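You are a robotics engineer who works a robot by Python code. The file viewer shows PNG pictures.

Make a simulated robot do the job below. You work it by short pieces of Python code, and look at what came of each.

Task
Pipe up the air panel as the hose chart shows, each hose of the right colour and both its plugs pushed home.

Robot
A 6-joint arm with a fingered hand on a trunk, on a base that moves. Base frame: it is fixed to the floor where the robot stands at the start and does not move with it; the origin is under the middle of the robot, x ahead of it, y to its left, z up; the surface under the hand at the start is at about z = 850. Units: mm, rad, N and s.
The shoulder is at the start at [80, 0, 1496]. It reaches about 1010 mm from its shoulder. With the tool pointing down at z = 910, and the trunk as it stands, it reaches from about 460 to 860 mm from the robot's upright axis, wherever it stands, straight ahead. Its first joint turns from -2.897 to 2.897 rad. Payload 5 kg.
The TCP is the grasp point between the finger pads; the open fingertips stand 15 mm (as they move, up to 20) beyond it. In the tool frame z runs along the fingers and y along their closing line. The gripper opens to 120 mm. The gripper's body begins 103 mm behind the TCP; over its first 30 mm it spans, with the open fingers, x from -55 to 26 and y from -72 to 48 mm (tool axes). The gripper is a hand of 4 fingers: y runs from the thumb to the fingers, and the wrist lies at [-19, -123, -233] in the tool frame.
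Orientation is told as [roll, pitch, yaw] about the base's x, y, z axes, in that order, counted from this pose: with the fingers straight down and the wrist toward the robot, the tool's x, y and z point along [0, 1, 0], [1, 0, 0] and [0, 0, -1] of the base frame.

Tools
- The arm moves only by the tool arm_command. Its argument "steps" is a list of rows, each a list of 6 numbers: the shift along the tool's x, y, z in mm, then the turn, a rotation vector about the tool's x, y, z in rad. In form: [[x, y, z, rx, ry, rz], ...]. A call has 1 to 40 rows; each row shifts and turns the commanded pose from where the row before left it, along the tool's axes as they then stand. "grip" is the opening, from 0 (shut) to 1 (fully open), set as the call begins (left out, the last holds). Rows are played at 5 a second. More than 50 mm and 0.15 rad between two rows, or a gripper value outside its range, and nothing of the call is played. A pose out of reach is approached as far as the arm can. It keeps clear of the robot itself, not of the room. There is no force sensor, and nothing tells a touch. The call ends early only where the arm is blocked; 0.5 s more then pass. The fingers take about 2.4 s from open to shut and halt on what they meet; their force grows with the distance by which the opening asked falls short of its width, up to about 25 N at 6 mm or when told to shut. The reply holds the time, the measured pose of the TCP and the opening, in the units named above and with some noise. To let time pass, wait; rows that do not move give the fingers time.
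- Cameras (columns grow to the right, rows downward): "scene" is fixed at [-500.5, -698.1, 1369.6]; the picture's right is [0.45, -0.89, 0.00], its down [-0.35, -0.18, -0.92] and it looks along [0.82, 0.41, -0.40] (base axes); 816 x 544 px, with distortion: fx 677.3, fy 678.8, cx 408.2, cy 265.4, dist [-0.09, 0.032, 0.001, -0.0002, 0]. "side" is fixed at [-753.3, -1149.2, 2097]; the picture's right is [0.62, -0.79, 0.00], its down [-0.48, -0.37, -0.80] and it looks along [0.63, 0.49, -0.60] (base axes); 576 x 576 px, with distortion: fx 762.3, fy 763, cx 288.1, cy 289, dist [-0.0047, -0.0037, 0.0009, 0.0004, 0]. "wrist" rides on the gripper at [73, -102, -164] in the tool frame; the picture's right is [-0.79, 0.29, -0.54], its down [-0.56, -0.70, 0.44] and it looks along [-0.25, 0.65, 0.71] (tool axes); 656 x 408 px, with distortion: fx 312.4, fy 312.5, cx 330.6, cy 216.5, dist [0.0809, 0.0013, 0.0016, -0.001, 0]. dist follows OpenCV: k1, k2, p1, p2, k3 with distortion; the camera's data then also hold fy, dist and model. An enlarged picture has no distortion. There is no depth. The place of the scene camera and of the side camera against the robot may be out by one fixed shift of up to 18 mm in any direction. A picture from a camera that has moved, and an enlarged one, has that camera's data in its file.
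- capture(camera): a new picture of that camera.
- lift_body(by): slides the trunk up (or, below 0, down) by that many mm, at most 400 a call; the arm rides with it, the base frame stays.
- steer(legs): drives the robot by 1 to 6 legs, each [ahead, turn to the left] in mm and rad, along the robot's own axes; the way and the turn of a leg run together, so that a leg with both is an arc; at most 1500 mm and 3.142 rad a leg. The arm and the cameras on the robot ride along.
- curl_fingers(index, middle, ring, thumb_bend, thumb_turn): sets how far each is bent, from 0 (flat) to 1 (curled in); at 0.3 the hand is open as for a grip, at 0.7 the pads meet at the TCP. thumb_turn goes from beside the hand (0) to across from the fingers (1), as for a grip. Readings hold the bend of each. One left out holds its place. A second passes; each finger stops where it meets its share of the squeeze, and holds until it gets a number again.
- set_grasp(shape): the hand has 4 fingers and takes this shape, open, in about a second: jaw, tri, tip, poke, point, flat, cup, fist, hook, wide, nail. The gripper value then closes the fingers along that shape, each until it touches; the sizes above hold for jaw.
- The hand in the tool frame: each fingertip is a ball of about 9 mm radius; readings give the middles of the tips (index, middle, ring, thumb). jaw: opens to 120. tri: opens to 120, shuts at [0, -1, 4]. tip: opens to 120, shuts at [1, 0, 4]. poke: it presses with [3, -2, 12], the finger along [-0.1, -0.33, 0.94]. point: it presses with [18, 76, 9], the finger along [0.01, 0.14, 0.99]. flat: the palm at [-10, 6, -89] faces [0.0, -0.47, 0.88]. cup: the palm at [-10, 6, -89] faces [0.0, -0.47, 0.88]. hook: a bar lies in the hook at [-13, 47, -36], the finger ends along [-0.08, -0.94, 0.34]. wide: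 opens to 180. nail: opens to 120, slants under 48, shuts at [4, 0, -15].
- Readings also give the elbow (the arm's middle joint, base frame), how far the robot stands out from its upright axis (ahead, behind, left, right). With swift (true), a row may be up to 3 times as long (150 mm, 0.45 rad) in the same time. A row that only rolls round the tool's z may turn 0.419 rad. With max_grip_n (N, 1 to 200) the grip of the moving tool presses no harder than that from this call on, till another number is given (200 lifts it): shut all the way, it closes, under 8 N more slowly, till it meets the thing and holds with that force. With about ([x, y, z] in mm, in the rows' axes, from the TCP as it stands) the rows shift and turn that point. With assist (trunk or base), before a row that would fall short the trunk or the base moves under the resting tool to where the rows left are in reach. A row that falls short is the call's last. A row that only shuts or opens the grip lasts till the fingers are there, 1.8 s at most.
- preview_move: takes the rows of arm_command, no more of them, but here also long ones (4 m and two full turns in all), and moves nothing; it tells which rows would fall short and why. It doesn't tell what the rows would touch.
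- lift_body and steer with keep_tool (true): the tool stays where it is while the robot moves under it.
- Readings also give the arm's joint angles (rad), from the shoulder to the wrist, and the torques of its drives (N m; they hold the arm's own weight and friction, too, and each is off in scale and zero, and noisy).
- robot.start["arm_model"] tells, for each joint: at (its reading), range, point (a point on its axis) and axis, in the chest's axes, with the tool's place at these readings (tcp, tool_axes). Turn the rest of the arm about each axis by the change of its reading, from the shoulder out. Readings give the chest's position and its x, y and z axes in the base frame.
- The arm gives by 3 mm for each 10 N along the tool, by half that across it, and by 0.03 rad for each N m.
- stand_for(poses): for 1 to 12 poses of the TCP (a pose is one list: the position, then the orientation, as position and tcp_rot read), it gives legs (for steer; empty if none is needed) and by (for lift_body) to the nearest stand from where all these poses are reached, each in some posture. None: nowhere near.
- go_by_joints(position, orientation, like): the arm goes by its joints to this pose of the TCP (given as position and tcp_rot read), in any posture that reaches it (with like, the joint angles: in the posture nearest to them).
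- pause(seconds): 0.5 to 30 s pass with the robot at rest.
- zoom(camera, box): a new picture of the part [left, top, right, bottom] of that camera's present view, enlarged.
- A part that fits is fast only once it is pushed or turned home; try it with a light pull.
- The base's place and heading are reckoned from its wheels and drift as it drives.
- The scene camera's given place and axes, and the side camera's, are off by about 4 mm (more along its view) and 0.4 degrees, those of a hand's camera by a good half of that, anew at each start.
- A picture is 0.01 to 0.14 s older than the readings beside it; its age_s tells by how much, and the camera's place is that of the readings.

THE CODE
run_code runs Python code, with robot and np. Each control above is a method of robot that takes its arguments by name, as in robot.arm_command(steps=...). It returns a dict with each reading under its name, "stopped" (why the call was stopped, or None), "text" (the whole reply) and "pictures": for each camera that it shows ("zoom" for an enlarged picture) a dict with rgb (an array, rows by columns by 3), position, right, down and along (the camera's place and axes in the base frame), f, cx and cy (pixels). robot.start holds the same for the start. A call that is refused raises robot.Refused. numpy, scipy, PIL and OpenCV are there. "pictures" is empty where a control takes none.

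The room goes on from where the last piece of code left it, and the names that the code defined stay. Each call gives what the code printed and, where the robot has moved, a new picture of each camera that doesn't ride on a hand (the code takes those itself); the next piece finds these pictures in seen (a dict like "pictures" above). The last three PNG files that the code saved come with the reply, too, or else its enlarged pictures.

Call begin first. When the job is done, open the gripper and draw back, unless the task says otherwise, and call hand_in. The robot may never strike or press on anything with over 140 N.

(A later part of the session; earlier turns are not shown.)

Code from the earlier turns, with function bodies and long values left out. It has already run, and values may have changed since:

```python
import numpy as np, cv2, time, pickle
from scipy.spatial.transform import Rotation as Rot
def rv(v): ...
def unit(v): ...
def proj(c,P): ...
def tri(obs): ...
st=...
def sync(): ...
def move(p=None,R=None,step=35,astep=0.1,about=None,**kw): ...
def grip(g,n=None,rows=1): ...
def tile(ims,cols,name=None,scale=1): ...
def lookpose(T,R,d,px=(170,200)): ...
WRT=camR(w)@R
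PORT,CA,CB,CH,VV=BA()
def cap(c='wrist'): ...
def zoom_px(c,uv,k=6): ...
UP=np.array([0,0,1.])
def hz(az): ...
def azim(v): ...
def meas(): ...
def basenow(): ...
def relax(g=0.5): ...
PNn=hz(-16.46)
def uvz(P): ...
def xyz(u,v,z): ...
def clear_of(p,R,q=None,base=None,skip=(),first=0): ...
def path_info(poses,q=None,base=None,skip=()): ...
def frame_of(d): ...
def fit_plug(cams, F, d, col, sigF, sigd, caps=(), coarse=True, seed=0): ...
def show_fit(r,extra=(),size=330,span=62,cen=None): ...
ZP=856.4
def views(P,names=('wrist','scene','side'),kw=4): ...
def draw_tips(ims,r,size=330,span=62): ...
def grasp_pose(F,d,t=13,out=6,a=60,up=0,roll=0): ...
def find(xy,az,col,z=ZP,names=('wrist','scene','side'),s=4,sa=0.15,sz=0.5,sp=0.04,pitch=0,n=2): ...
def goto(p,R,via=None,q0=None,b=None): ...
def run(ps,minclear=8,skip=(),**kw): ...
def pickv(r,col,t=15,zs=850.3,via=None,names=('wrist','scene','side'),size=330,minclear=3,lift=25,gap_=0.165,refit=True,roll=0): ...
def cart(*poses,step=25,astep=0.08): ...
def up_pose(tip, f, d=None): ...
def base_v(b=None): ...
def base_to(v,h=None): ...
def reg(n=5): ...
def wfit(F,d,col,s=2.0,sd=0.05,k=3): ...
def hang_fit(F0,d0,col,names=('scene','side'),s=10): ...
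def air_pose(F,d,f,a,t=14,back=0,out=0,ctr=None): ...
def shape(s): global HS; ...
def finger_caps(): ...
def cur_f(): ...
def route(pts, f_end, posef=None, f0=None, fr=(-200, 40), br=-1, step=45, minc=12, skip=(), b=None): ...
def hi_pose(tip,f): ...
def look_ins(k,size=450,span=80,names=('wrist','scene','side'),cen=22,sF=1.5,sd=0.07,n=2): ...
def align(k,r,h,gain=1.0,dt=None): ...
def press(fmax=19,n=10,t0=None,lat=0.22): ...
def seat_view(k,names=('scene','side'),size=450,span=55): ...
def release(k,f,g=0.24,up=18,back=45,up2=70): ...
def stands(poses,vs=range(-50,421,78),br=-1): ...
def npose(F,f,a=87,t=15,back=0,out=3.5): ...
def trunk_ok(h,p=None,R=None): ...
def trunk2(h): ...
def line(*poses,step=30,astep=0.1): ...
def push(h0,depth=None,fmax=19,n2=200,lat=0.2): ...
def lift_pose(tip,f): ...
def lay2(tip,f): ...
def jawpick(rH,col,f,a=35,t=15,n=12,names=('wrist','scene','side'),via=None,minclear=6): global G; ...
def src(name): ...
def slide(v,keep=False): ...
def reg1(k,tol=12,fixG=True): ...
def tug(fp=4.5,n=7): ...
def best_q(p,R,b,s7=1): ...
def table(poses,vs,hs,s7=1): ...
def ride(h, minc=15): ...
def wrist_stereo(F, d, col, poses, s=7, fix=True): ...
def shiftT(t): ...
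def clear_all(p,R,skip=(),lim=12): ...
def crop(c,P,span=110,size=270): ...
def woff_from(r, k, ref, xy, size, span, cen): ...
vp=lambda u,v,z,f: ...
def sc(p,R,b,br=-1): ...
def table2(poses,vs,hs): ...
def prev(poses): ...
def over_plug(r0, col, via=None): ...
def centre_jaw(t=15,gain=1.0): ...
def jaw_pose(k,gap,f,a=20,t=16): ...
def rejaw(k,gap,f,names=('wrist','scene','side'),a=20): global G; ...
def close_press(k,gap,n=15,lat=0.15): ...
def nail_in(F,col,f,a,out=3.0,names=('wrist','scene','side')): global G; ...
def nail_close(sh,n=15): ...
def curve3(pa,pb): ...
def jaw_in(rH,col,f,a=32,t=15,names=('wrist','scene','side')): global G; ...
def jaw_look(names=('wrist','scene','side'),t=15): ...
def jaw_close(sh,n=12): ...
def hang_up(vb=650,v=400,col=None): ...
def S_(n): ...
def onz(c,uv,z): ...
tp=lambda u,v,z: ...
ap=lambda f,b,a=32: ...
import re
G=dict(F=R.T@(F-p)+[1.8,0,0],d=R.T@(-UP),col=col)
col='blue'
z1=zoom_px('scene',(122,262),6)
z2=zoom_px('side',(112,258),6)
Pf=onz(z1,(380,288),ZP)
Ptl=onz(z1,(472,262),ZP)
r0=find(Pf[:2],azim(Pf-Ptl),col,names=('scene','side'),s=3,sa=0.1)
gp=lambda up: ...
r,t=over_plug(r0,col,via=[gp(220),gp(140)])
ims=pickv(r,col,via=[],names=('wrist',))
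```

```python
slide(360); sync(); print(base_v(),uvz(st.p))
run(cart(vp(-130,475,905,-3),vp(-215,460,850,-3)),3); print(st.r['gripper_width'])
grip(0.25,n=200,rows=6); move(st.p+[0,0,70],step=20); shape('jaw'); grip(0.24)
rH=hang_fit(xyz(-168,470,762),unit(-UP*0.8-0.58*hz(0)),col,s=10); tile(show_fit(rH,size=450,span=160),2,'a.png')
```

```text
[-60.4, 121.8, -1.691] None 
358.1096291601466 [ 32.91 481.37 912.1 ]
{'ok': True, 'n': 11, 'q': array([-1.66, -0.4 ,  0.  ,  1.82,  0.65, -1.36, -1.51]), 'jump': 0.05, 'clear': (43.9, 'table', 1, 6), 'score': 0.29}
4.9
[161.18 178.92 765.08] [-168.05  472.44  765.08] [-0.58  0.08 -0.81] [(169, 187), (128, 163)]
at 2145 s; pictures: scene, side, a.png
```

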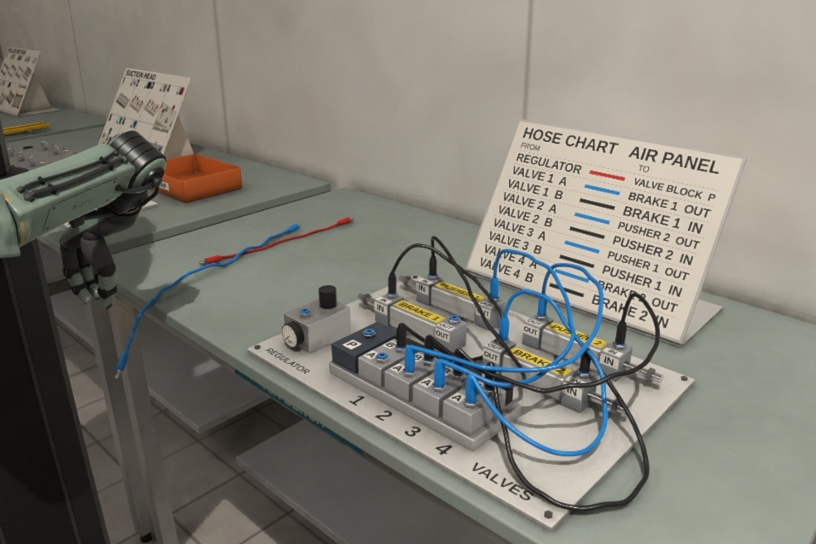

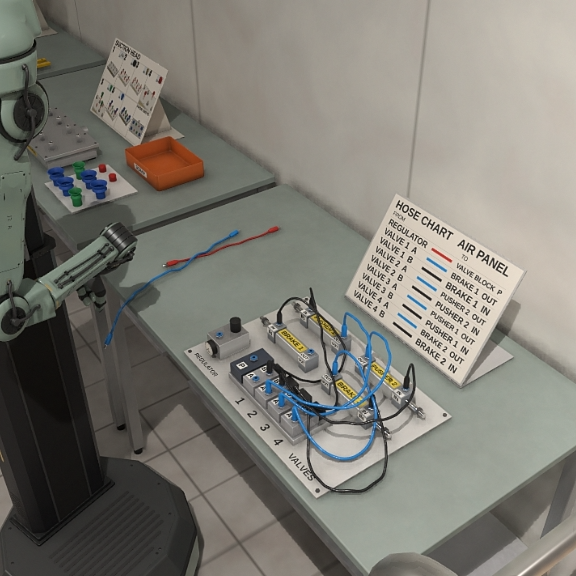

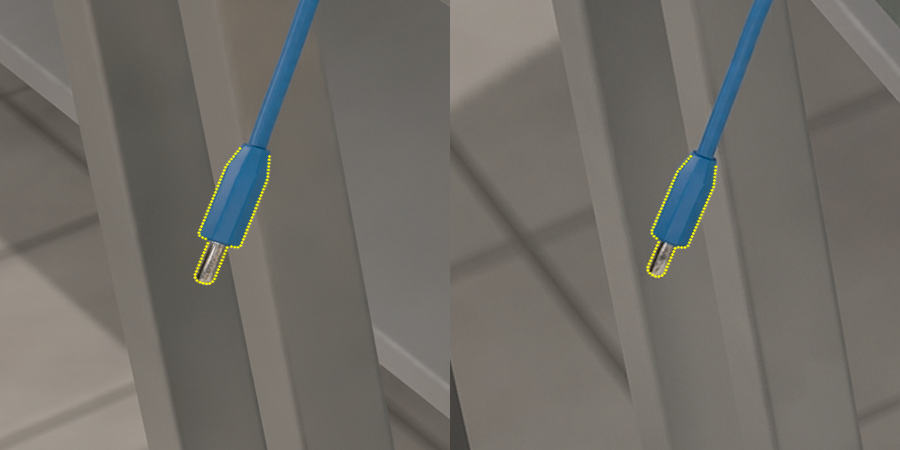

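```python
ap=lambda f,b,a=32:air_pose(rH['F'],rH['d'],f,a,15,b,0,np.array([-1.8,0,4.5]))
for fJ in (-15,-8,0):
    print(fJ,[(clear_all(*ap(fJ,b),lim=30),sc(*ap(fJ,b),basenow())) for b in (0,45)])
fJ=-10
ims=jaw_in(rH,col,fJ,a=32); tile(ims,3,'a.png')
```

```text
-15 [([('table', 12, 18.2)], 0.36), ([('table', 11, 22.1)], 0.38)]
-8 [([('table', 12, 22.5)], 0.31), ([('table', 11, 25.2)], 0.32)]
0 [([('table', 14, 23.6)], 0.28), ([('table', 11, 28.4)], 0.27)]
{'ok': True, 'n': 4, 'q': array([-1.64, -0.33,  0.  ,  1.75,  0.64, -1.36, -1.44]), 'jump': 0.1, 'clear': (24.3, 'table', 11, 3), 'score': 0.33}
shift [-0.21  1.71  0.77] [(115, 130)]
drift [-0.05 -2.35 -0.  ]
G [ 8.08 -5.95 12.04] a 30.5 yaw -0.1 [(122, 123), (63, 128), (75, 108)] w 29.7
centre [ 0.47 -5.93 -0.89]
at 2148 s; pictures: scene, side, a.png
```

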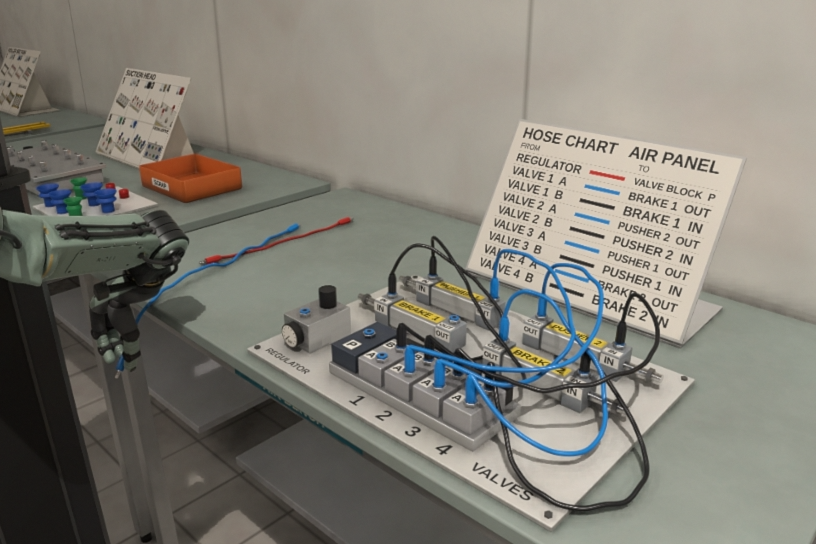

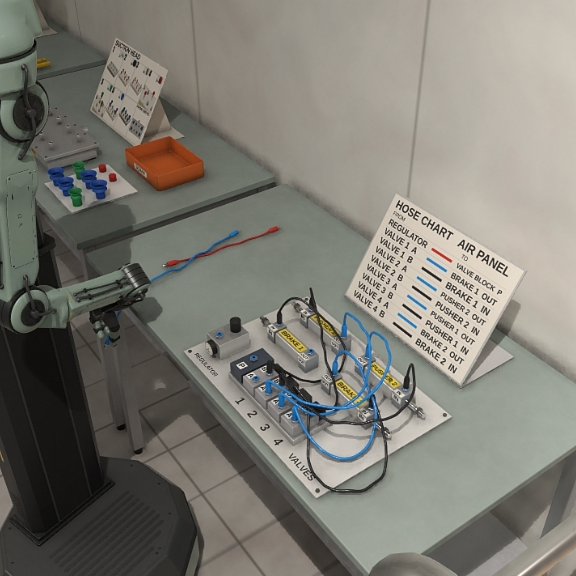

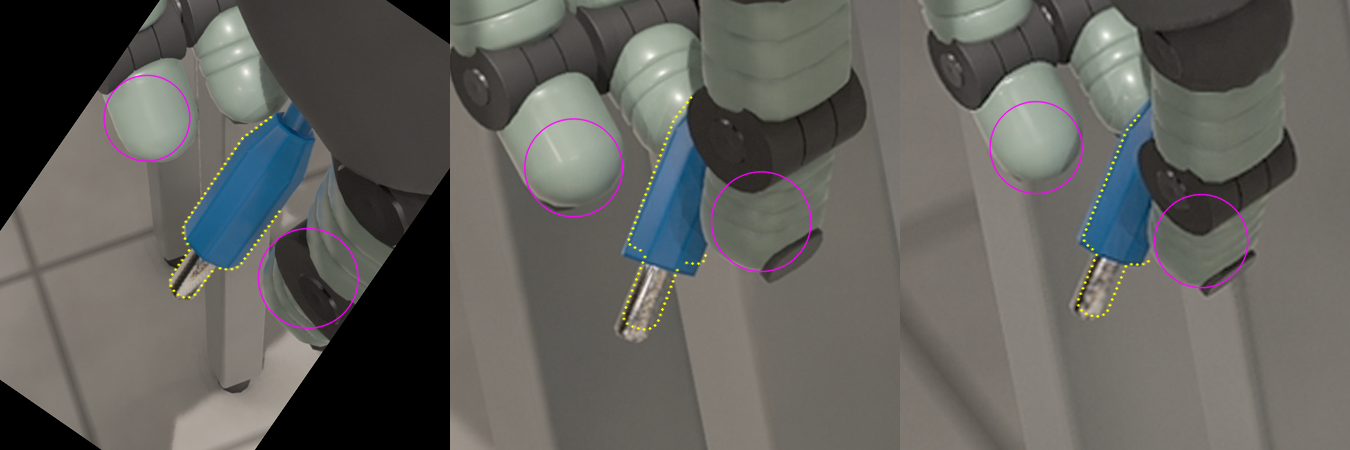

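```python
p,R=meas(); cams=views(rH['F']-10*rH['d'],('scene','side')); caps=finger_caps()
rs=[fit_plug(cams,rH['F'],rH['d'],col,np.eye(3)*2,frame_of(rH['d'])[:,:2]*0.05,caps,seed=j) for j in range(4)]
for r_ in rs: print(r_['F']-rH['F'],r_['q'],R.T@(r_['F']-15*r_['d']-p))
r_=max(rs,key=lambda r:sum(a for a,b in r['q']))
rw=wfit(r_['F'],r_['d'],col,s=2); print(rw['F']-r_['F'],rw['q'],R.T@(rw['F']-15*rw['d']-p))
ims=draw_tips(show_fit(rw,size=450,span=90),rw,450,90)+draw_tips(show_fit(r_,size=450,span=90),r_,450,90); tile(ims,3,'a.png')
```

```text
[ 0.33 -0.   -0.56] [(104, 135), (86, 111)] [-2.21  0.74  5.03]
[ 0.34  0.03 -0.57] [(102, 135), (87, 111)] [-2.21  0.76  5.03]
[ 0.33 -0.   -0.55] [(103, 135), (86, 111)] [-2.2   0.71  5.01]
[ 0.34  0.02 -0.57] [(103, 135), (86, 111)] [-2.21  0.75  5.04]
[-0.68 -2.63 -1.12] [(124, 129)] [-2.36 -1.74  6.4 ]
at 2148 s; pictures: a.png
```

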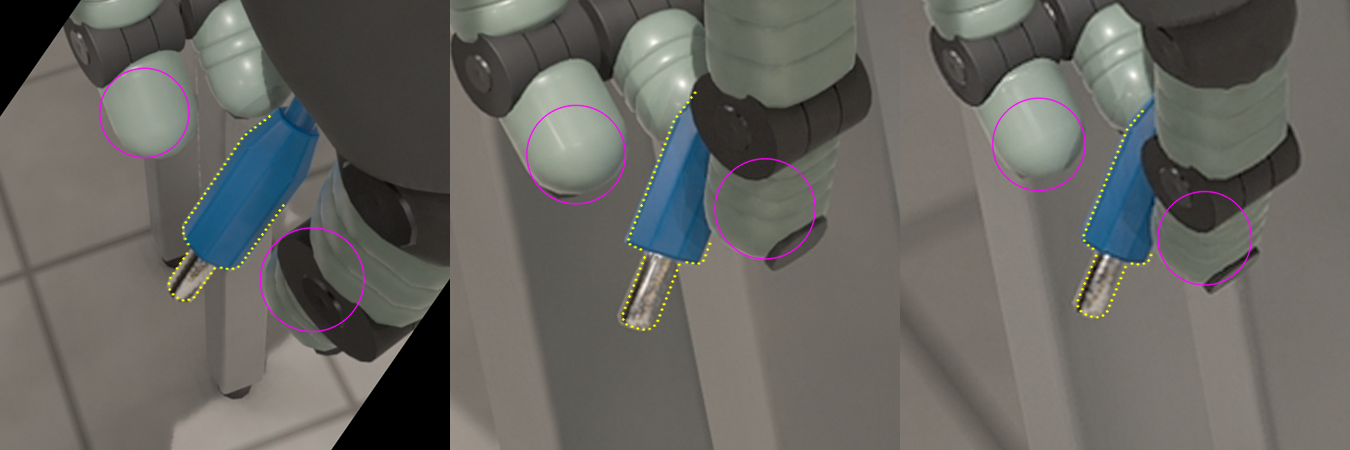

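```python
G['F']=R.T@(rw['F']-p); G['d']=R.T@rw['d']
ims=jaw_close([-0.4,-1.9,1.5]); print(G['F'],G['d']); tile(ims,3,'a.png')
```

```text
3.9 [[8.3, 9.3, 4.5], [-14.2, 11.2, 4.0], [-36.5, 4.6, -0.5], [1.7, -12.0, 2.8]]
G [ 2.78 -1.57 16.96] a 21.1 yaw -0.4 [(59, 63), (48, 78), (29, 57)] w 3.9
[ 2.78 -1.57 16.96] [ 0.36 -0.01  0.93]
at 2152 s; pictures: scene, side, a.png
```

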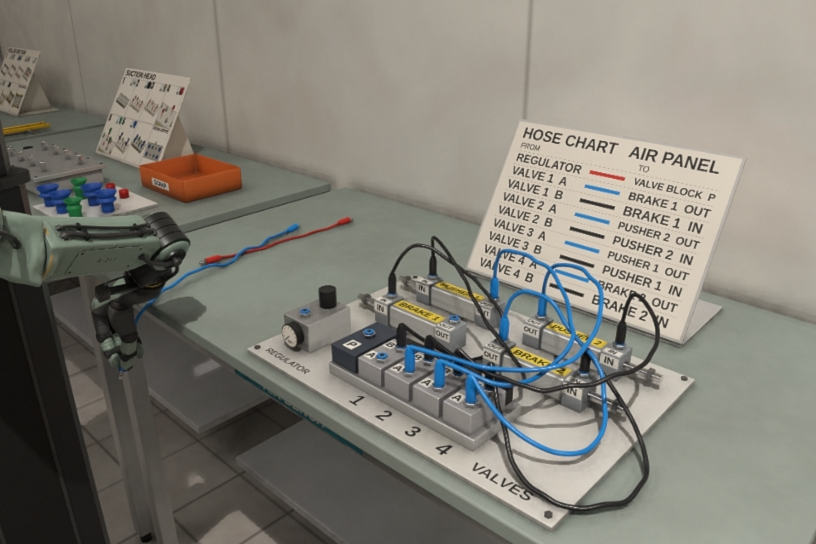

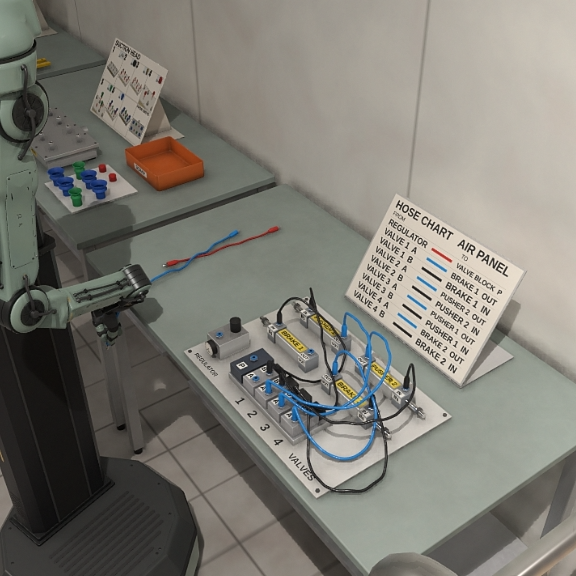

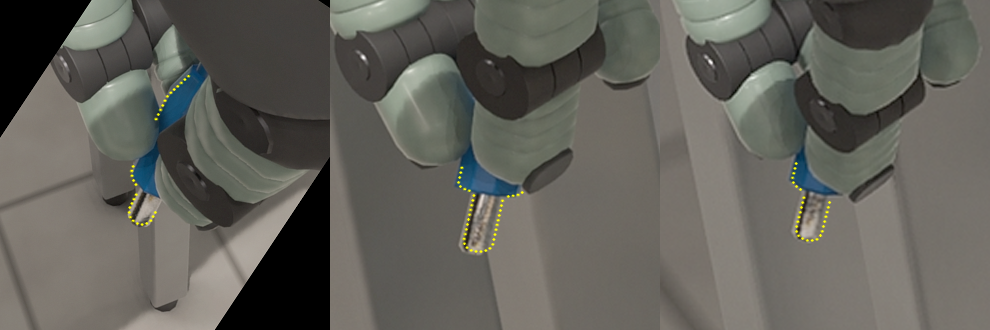

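```python
run(line((st.p+[0,0,165]-8*PNn,st.R)),3); trunk2(1556)
ims=hang_up(660,430); tile(ims,1,'a.png')
```

```text
{'ok': True, 'n': 6, 'q': array([-1.65, -0.39,  0.  ,  2.14,  0.62, -1.63, -1.24]), 'jump': 0.11, 'clear': (25.7, 'table', 21, 0), 'score': 0.33}
trunk 1556 (0.35, 317.5)
(0.28, 80, -48, -2)
{'ok': True, 'n': 13, 'q': array([-1.55, -0.15,  0.  ,  2.15,  0.24, -1.32, -0.86]), 'jump': 0.06, 'clear': (99.7, 'table', 10, 0), 'score': 0.2}
[-22.7, 431.0, -1.697] None 
route f [-50, -60, -70, -80, -90, -100, -100, -100, -100, -100, -100] min 0.21
{'ok': True, 'n': 25, 'q': array([-1.26,  0.57,  0.  ,  2.16, -0.53, -1.77, -0.85]), 'jump': 0.08, 'clear': (176.9, 'table', 0, 0), 'score': 0.21}
[ 1.07 -2.31 16.59] [ 0.38 -0.02  0.93] [(34, 34)] [[7.4, 8.0, 3.7], [-13.6, 11.3, 5.2], [-36.5, 4.6, -0.5], [1.7, -12.0, 2.8]]
at 2173 s; pictures: scene, side, a.png
```

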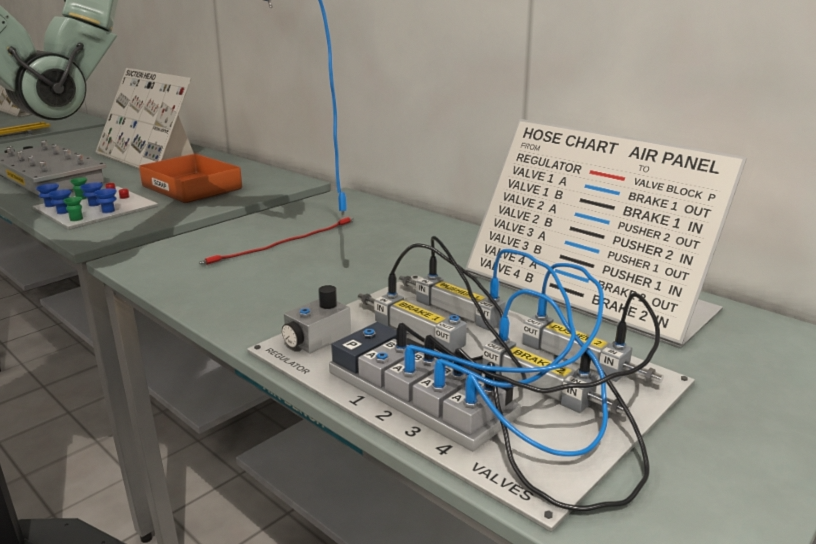

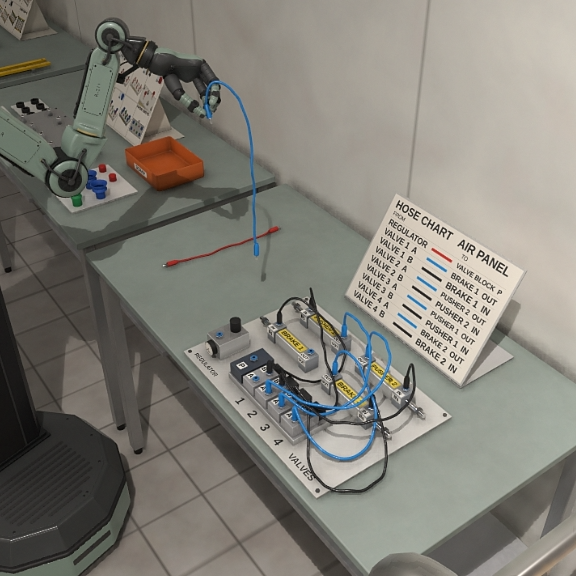

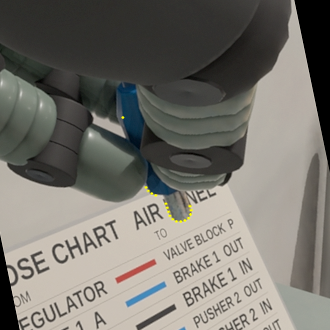

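```python
ps=route([xyz(60,300,1345),xyz(-40,240,1345),xyz(-100,200,1335),xyz(-140,190,1305)],-160,hi_pose); run(ps); robot.pause(seconds=2.0)
k='B1OUT'
z1=zoom_px('scene',(445,300),4); z2=zoom_px('side',(305,335),5); tile([z1,z2],2,'a.png')
cs_=cap('scene'); cd_=cap('side')
```

```text
route f [-100, -100, -110, -120, -120, -130, -130, -140, -140, -140, -160] min 0.05
{'ok': True, 'n': 22, 'q': array([-0.82,  0.45,  0.  ,  2.25, -1.03, -1.92, -0.64]), 'jump': 0.08, 'clear': (295.7, 'chart', 20, 0), 'score': 0.05}
at 2187 s; pictures: scene, side, a.png
```

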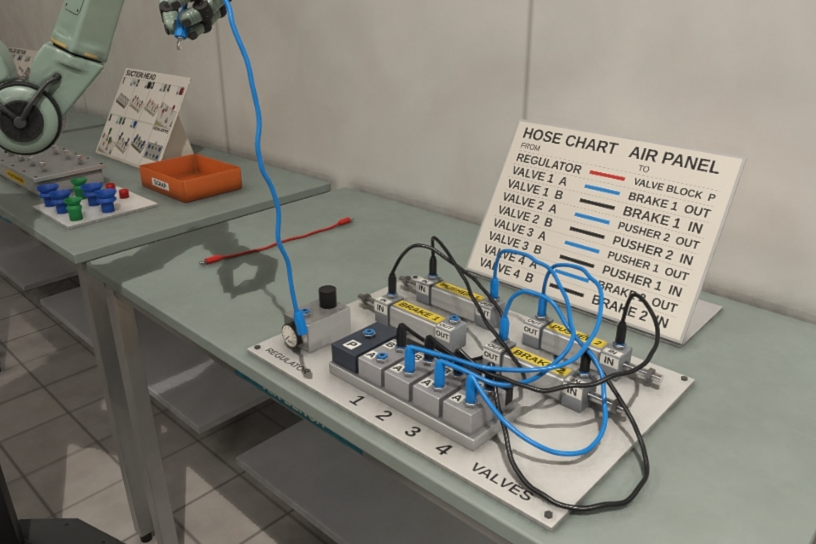

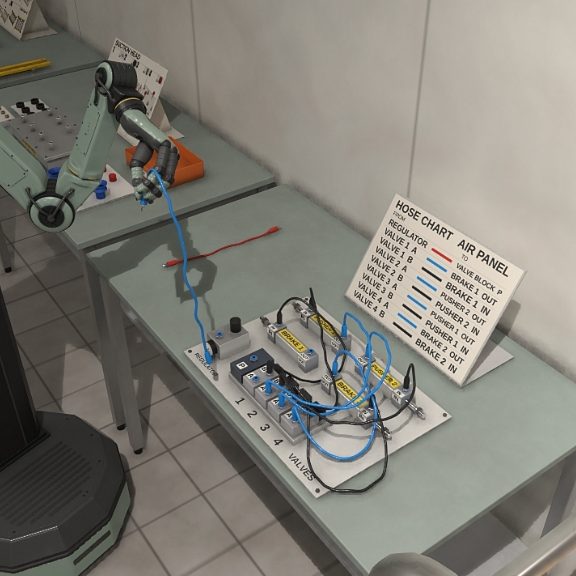

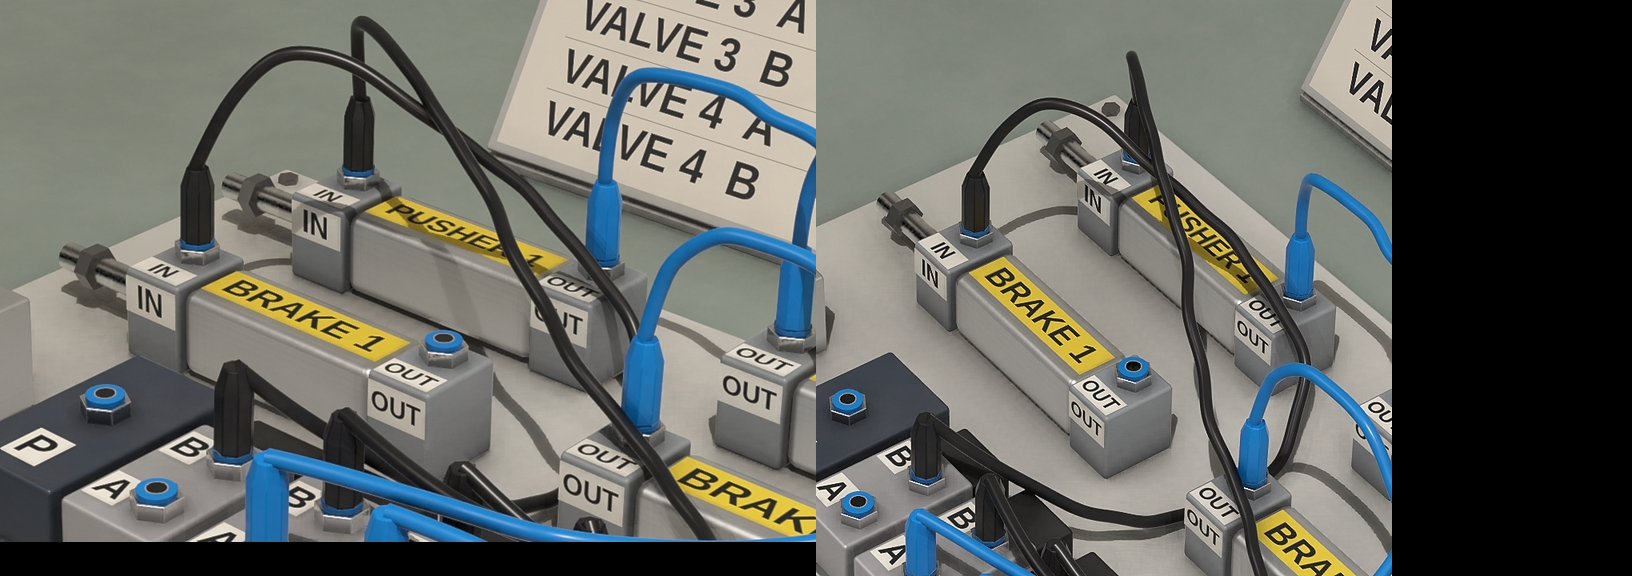

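```python
P,res=tri([(cs_,(302,325)),(cd_,(211,358))]); print(uvz(P),res, uvz(st.p))
du=min(0,-122-uvz(P)[0]); print(du)
run(route([xyz(-145+du,190,1270)],-160,hi_pose)); robot.pause(seconds=1.0)
cs_=cap('scene'); cd_=cap('side')
```

```text
[-72.75  70.83 961.61] [1.51 1.51] [-125.31  198.65 1331.17]
-49.25456534209664
route f [-160, -150, -160] min 0.10
{'ok': True, 'n': 4, 'q': array([-0.74,  0.29,  0.  ,  2.37, -0.96, -1.87, -0.63]), 'jump': 0.1, 'clear': (306.2, 'table', 23, 0), 'score': 0.08}
at 2193 s; pictures: scene, side
```

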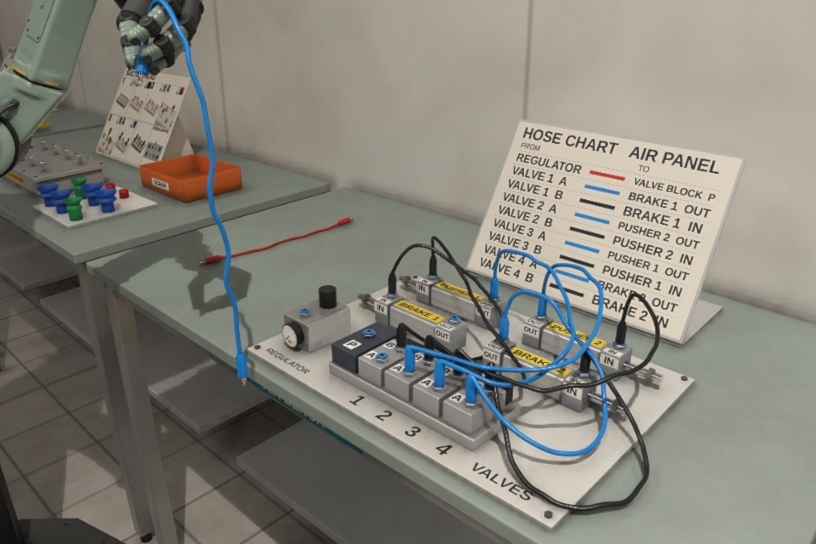

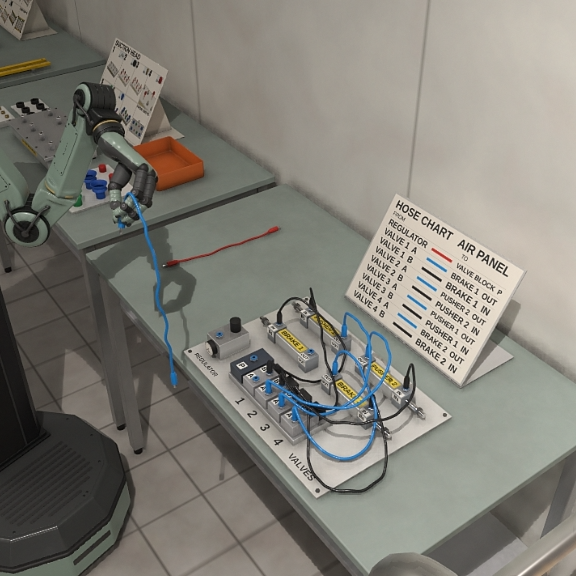

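```python
P,res=tri([(cs_,(242,366)),(cd_,(174,380))]); print(uvz(P),res); assert uvz(P)[0]<-105
run(route([xyz(-190,190,1200),xyz(-170,190,1110)],-160,hi_pose)); robot.pause(seconds=0.7)
run(route([xyz(-60,150,1100),xyz(30,105,1085)],-160,hi_pose))
table2([up_pose(PORT[k]+[0,0,-14],-160),up_pose(PORT[k]+[0,0,90],-160)],[350,400,450,500],[1500,1556])
slide(420,keep=True); sync()
run(route([xyz(110,40,1045),xyz(150,12,1005)],-160,hi_pose)); relax(0.6)
t=reg1(k,tol=30,fixG=False); reg(5)
r,ims=look_ins(k,span=170,cen=55); tile(ims,3,'a.png')
```

```text
[-162.51   80.76  936.13] [0.78 0.78]
route f [-160, -160, -160, -160, -160, -160] min 0.13
{'ok': True, 'n': 10, 'q': array([-0.6 ,  0.07,  0.  ,  2.22, -0.57, -1.64, -0.2 ]), 'jump': 0.05, 'clear': (247.3, 'box3', 0, 9), 'score': 0.11}
route f [-160, -160, -160, -160, -160, -160, -160] min 0.25
{'ok': True, 'n': 12, 'q': array([-0.7 ,  0.5 ,  0.  ,  1.52, -0.59, -1.46,  0.05]), 'jump': 0.07, 'clear': (167.0, 'box4', 1, 11), 'score': 0.34}
        1500   1556
350     0.27   0.44
400     0.33   0.52
450     0.41   0.60
500     0.53   0.51
[-52.1, 189.4, -1.703] None 
route f [-160, -150, -150, -160, -160, -160] min 0.25
{'ok': True, 'n': 10, 'q': array([-0.93,  0.37,  0.  ,  1.51, -0.61, -1.45,  0.37]), 'jump': 0.1, 'clear': (104.6, 'B2OUT', 8, 9), 'score': 0.24}
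reg1 shift [11.26  7.12  0.  ]
no registration 1
woff [ 0.06  0.04 -0.05] True tip-port [ 0.25  7.56 95.03] d [ 0.05 -0.06 -1.  ] [(20, 28), (80, 93), (39, 50)] G [ 0.75  1.38 21.99] a 22.8 yaw 3.5 w 0.4
at 2212 s; pictures: scene, side, a.png
```

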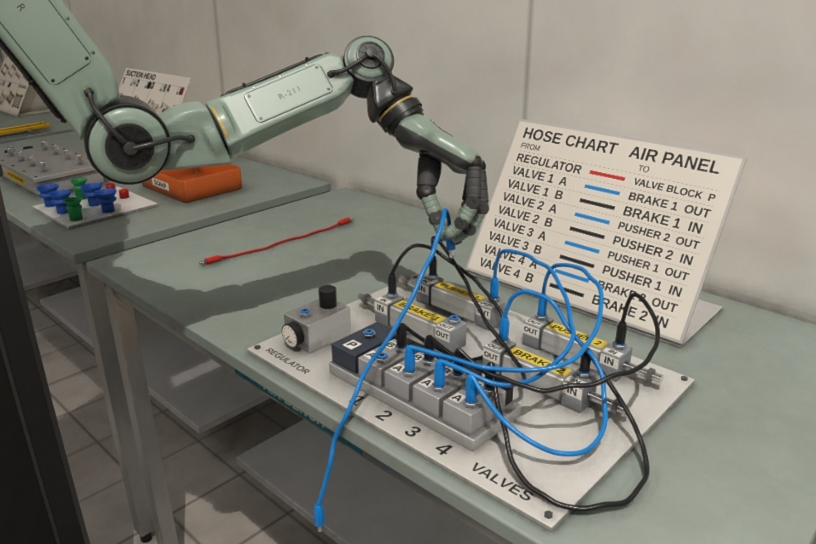

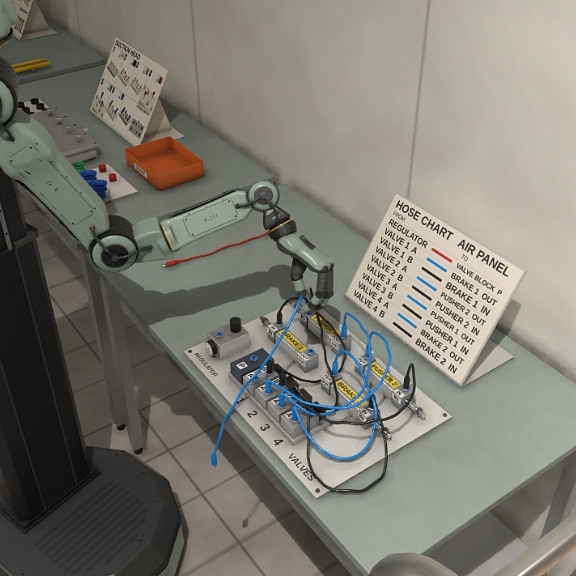

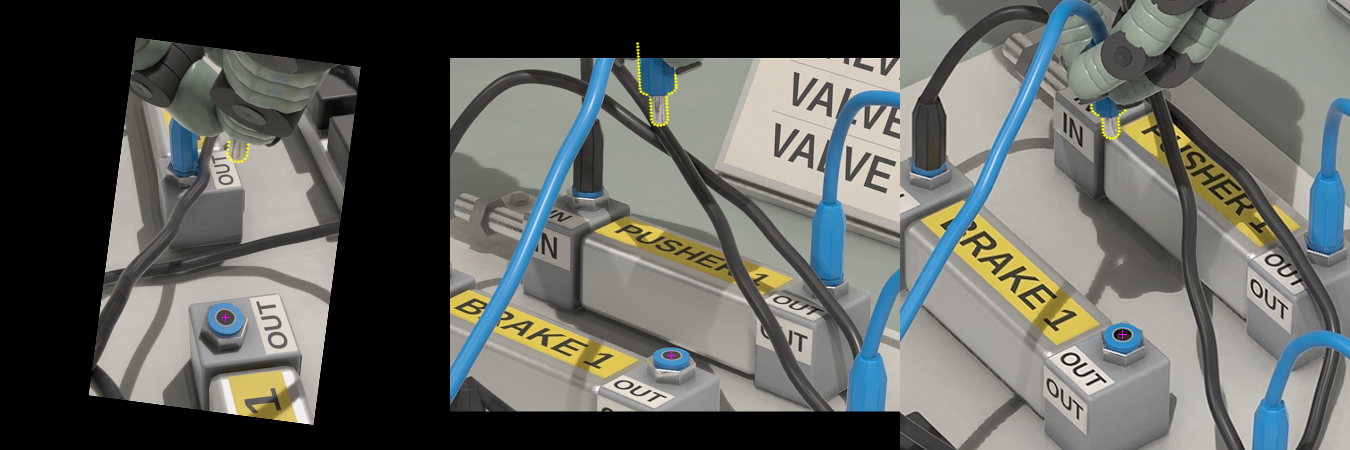

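```python
print(st.r['fingertips'])
align(k,r,40); relax(0.5); r,ims=look_ins(k,span=110,cen=32); align(k,r,14); relax(0.5); r,ims2=look_ins(k,span=80,cen=20); tile(ims+ims2,3,'a.png'); print(st.r['fingertips'])
```

```text
[[8.0, 4.1, 4.5], [-14.6, 12.2, 6.8], [-36.2, 3.0, -0.1], [2.9, -7.8, 1.9]]
woff [ 0.29 -0.52  0.21] True tip-port [-3.26  1.37 37.77] d [ 0.09 -0.17 -0.98] [(28, 67), (61, 123), (22, 98)] G [-1.98 -1.76 25.67] a 24.4 yaw 14.2 w 0.3
woff [ 0.16  0.48 -0.36] True tip-port [ 1.26  0.02 11.71] d [-0.   -0.02 -1.  ] [(26, 75), (19, 125), (16, 94)] G [ 0.12 -1.8  26.29] a 23.8 yaw 15.3 w 0.3
[[7.7, 5.1, 3.7], [-13.7, 3.9, 3.4], [-35.6, 4.2, 0.3], [-0.5, -4.6, 2.4]]
at 2219 s; pictures: scene, side, a.png
```

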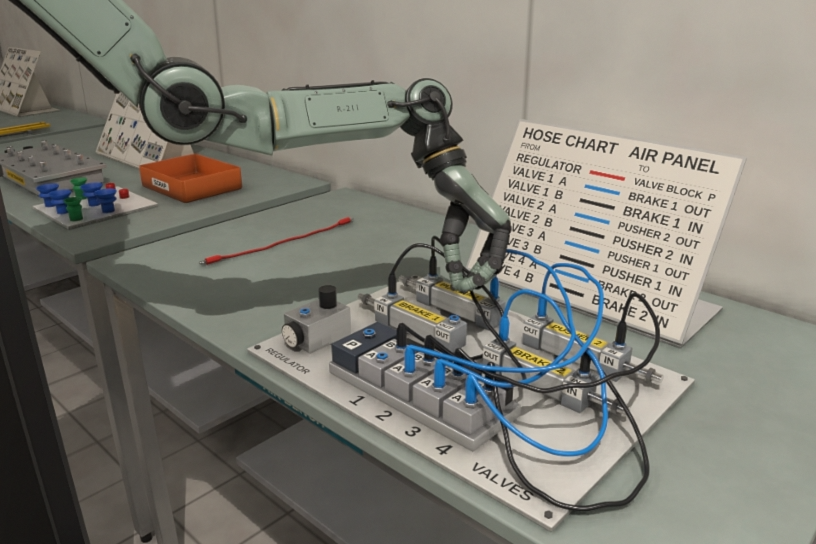

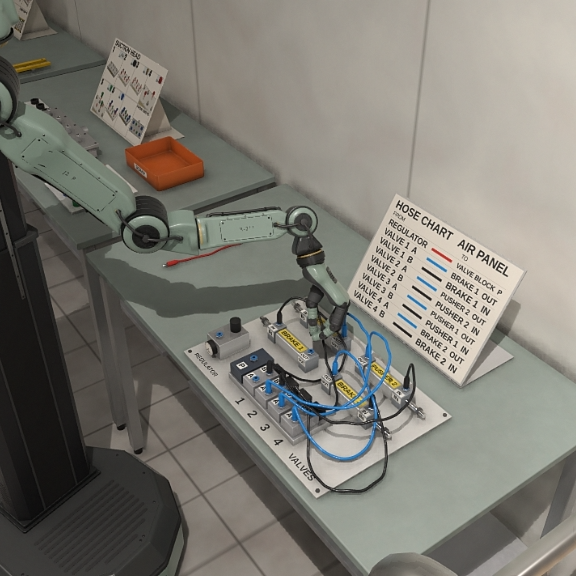

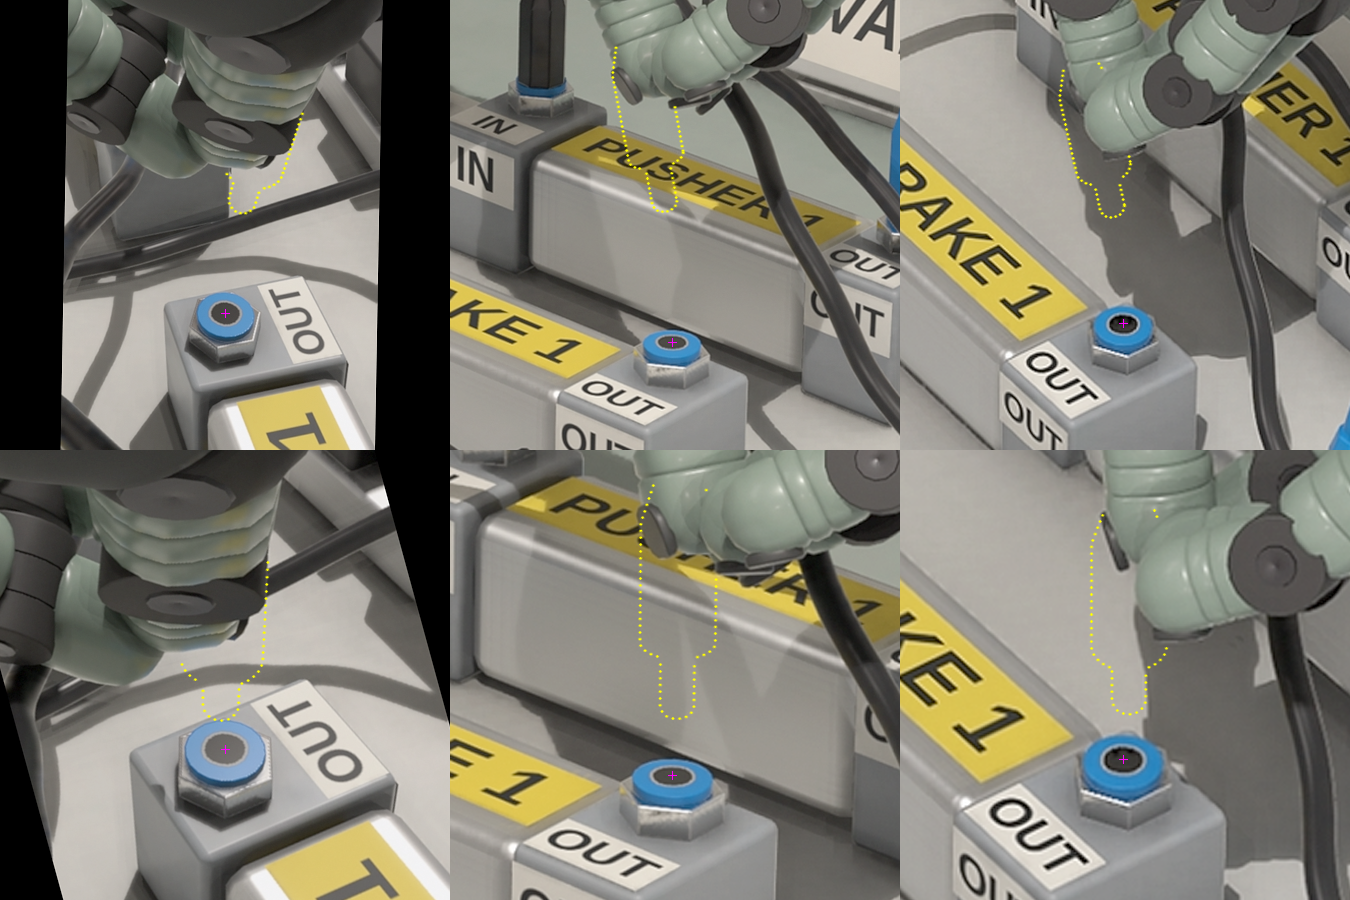

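```python
move(st.p+[0,0,140],step=25); grip(0.3,n=200,rows=4)
cd_=cap('side'); print([proj(cd_,xyz(u,v,0)) for u,v in ((-150,30),(-100,30),(0,30),(-150,200))])
import glob
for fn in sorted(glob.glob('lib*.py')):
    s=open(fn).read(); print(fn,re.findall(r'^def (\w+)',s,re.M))
```

```text
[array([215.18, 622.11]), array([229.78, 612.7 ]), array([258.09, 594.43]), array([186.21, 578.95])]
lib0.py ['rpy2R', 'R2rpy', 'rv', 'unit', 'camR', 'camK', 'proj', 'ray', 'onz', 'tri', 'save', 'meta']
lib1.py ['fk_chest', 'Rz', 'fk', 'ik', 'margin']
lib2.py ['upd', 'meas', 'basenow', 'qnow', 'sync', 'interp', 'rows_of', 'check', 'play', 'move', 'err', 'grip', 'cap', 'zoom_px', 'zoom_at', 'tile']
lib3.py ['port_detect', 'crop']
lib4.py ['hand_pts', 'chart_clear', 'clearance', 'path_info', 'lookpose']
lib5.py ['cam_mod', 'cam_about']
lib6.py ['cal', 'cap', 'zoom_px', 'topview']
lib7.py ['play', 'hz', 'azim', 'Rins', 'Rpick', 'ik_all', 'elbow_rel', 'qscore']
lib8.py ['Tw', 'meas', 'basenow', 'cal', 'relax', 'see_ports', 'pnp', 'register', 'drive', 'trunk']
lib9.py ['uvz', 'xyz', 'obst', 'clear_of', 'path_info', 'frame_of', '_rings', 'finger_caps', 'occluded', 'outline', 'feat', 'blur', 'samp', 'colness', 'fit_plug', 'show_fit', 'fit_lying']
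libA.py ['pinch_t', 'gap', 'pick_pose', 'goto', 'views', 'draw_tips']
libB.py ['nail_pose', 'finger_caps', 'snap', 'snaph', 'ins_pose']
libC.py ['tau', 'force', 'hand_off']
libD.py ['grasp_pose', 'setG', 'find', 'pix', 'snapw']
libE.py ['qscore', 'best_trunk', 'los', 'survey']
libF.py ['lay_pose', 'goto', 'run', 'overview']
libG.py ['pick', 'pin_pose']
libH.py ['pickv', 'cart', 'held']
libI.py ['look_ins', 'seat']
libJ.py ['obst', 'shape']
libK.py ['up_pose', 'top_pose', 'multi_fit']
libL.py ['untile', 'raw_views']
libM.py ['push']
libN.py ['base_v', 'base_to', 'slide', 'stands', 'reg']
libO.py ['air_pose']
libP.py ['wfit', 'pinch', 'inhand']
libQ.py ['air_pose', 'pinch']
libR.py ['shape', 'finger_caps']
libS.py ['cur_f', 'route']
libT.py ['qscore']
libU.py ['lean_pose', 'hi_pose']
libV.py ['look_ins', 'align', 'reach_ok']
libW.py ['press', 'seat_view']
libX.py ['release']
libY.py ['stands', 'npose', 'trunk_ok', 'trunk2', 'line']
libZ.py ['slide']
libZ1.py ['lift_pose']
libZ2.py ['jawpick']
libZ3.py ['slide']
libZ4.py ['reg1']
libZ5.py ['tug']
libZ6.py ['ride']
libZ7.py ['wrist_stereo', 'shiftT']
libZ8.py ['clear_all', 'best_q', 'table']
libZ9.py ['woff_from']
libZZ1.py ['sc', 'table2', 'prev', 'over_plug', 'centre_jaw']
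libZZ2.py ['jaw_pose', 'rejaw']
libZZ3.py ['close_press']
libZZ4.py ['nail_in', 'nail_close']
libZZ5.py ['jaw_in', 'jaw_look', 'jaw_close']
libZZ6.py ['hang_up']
at 2223 s; pictures: scene, side
```

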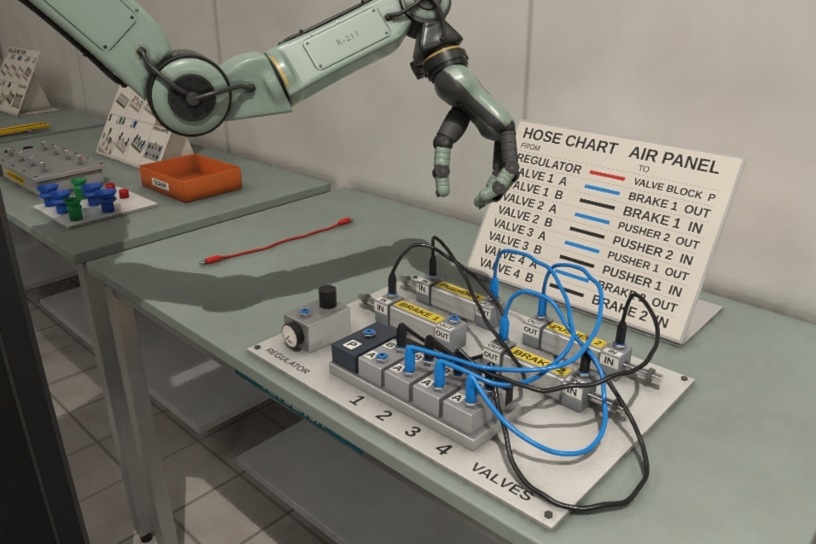

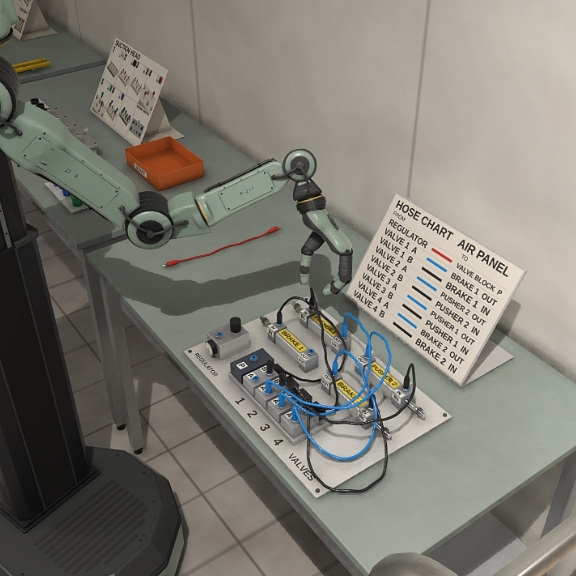

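```python
for n in ['lookpose','overview','topview','lift_pose','path_info','_obst0','snapw','setG','base_to','drive','stands']:
    S_(n)
print(uvz([basenow()[0],basenow()[1],0]),basenow(), st.T)
```

```text
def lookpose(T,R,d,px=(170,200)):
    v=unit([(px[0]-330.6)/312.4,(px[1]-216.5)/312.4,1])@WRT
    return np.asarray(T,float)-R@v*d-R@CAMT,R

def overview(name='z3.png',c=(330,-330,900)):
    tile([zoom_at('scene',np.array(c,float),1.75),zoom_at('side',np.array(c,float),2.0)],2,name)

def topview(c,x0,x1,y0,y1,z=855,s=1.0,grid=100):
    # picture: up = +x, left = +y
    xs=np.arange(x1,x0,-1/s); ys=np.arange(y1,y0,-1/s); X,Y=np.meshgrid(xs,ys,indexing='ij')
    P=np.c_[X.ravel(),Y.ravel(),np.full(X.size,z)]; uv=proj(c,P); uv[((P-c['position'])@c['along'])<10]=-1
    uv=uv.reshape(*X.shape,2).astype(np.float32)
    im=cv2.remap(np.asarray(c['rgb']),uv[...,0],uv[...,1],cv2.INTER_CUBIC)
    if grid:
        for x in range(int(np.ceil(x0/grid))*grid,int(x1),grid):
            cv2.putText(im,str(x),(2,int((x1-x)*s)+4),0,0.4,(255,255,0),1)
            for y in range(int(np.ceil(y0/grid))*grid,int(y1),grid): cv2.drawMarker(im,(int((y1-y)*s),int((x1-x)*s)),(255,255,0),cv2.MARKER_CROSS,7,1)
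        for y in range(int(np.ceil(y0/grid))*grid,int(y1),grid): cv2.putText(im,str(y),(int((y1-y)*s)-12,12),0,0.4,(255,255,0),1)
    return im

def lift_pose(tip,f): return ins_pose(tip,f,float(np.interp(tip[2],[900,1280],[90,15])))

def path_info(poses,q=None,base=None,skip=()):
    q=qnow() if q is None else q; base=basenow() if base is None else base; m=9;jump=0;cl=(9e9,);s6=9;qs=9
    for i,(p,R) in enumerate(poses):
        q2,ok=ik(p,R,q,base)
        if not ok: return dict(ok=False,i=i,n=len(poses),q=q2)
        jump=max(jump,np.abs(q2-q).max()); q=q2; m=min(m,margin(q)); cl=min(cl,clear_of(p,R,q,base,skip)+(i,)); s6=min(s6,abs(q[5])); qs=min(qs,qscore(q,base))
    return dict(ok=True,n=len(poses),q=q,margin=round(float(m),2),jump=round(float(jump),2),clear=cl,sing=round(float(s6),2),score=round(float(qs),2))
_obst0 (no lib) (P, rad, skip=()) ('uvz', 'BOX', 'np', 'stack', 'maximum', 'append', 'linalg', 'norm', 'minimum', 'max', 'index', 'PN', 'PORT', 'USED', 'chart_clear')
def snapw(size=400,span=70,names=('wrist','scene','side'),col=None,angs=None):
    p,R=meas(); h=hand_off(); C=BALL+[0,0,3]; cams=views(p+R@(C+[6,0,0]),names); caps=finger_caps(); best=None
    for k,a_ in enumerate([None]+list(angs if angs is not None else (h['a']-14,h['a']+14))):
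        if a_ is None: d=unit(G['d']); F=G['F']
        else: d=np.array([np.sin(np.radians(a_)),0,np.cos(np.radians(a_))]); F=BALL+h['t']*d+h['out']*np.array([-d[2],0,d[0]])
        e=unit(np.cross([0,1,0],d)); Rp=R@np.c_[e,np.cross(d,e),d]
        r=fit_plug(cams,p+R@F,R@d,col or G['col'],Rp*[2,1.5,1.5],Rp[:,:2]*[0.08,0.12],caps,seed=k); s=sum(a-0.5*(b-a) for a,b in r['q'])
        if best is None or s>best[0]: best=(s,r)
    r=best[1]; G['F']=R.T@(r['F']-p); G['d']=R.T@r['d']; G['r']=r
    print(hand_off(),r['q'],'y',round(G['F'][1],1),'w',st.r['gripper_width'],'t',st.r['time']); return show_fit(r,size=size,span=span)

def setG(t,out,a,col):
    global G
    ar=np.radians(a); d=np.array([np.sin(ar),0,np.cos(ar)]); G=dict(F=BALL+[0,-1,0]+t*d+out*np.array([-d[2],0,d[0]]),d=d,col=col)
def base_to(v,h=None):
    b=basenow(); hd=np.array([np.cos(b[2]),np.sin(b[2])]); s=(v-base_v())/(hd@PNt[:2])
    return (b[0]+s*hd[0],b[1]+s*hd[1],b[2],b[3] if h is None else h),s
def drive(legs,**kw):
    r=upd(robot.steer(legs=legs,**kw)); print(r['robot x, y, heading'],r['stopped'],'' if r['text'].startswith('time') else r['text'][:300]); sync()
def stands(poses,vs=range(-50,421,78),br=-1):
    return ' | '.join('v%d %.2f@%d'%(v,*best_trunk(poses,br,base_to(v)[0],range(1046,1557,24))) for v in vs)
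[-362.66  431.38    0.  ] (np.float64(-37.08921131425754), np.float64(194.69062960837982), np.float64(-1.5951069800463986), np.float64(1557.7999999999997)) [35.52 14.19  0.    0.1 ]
at 2223 s; pictures: none, as the robot has not moved
```

```python
shape('nail'); grip(0.165,n=200,rows=3)
def look_down(T,d,dirv,b=None,px=(170,200)):
    b=basenow() if b is None else b; v=unit([(px[0]-330.6)/312.4,(px[1]-216.5)/312.4,1])@WRT; out=[]
    R_=Rot.align_vectors([unit(dirv)],[v])[0].as_matrix()
    for a in range(0,360,15):
        R=rv(unit(dirv)*np.radians(a))@R_; p,R=lookpose(T,R,d,px); s=sc(p,R,b)
        if s>0: out.append((s,a,p,R,clear_of(p,R)))
    return sorted(out,key=lambda x:-x[0])
o=look_down(xyz(-150,20,0),1150,-UP+0.08*PNn)
print([(s,a,uvz(p).round(),c) for s,a,p,R,c in o[:6]])
s,a,p,R,c=o[0]; ps=goto(p,R); print([uvz(p_).round() for p_,R_ in ps[::3]]); print(path_info(ps))
```

```text
[(0.31, 255, array([-255.,  -81.,  967.]), (158.7, 'table', 4)), (0.31, 270, array([-280.,  -70.,  965.]), (177.7, 'table', 4)), (0.3, 240, array([-229.,  -84.,  969.]), (144.5, 'box5', 4)), (0.29, 225, array([-202.,  -81.,  971.]), (124.5, '2A', 4)), (0.29, 285, array([-302.,  -53.,  963.]), (200.2, 'table', 4)), (0.27, 300, array([-318.,  -31.,  962.]), (223.4, 'table', 4))]
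[array([ 153.,   -6., 1088.]), array([  85.,  -46., 1061.]), array([   8.,  -76., 1035.]), array([ -72.,  -94., 1011.]), array([-154.,  -97.,  989.]), array([-238.,  -85.,  970.])]
{'ok': True, 'n': 17, 'q': array([ 0.07,  0.12,  0.  ,  1.77,  0.11, -1.66, -1.  ]), 'margin': 0.29, 'jump': 0.09, 'clear': (57.3, '3A', 2, 9), 'sing': 1.66, 'score': 0.26}
at 2227 s; pictures: scene, side
```

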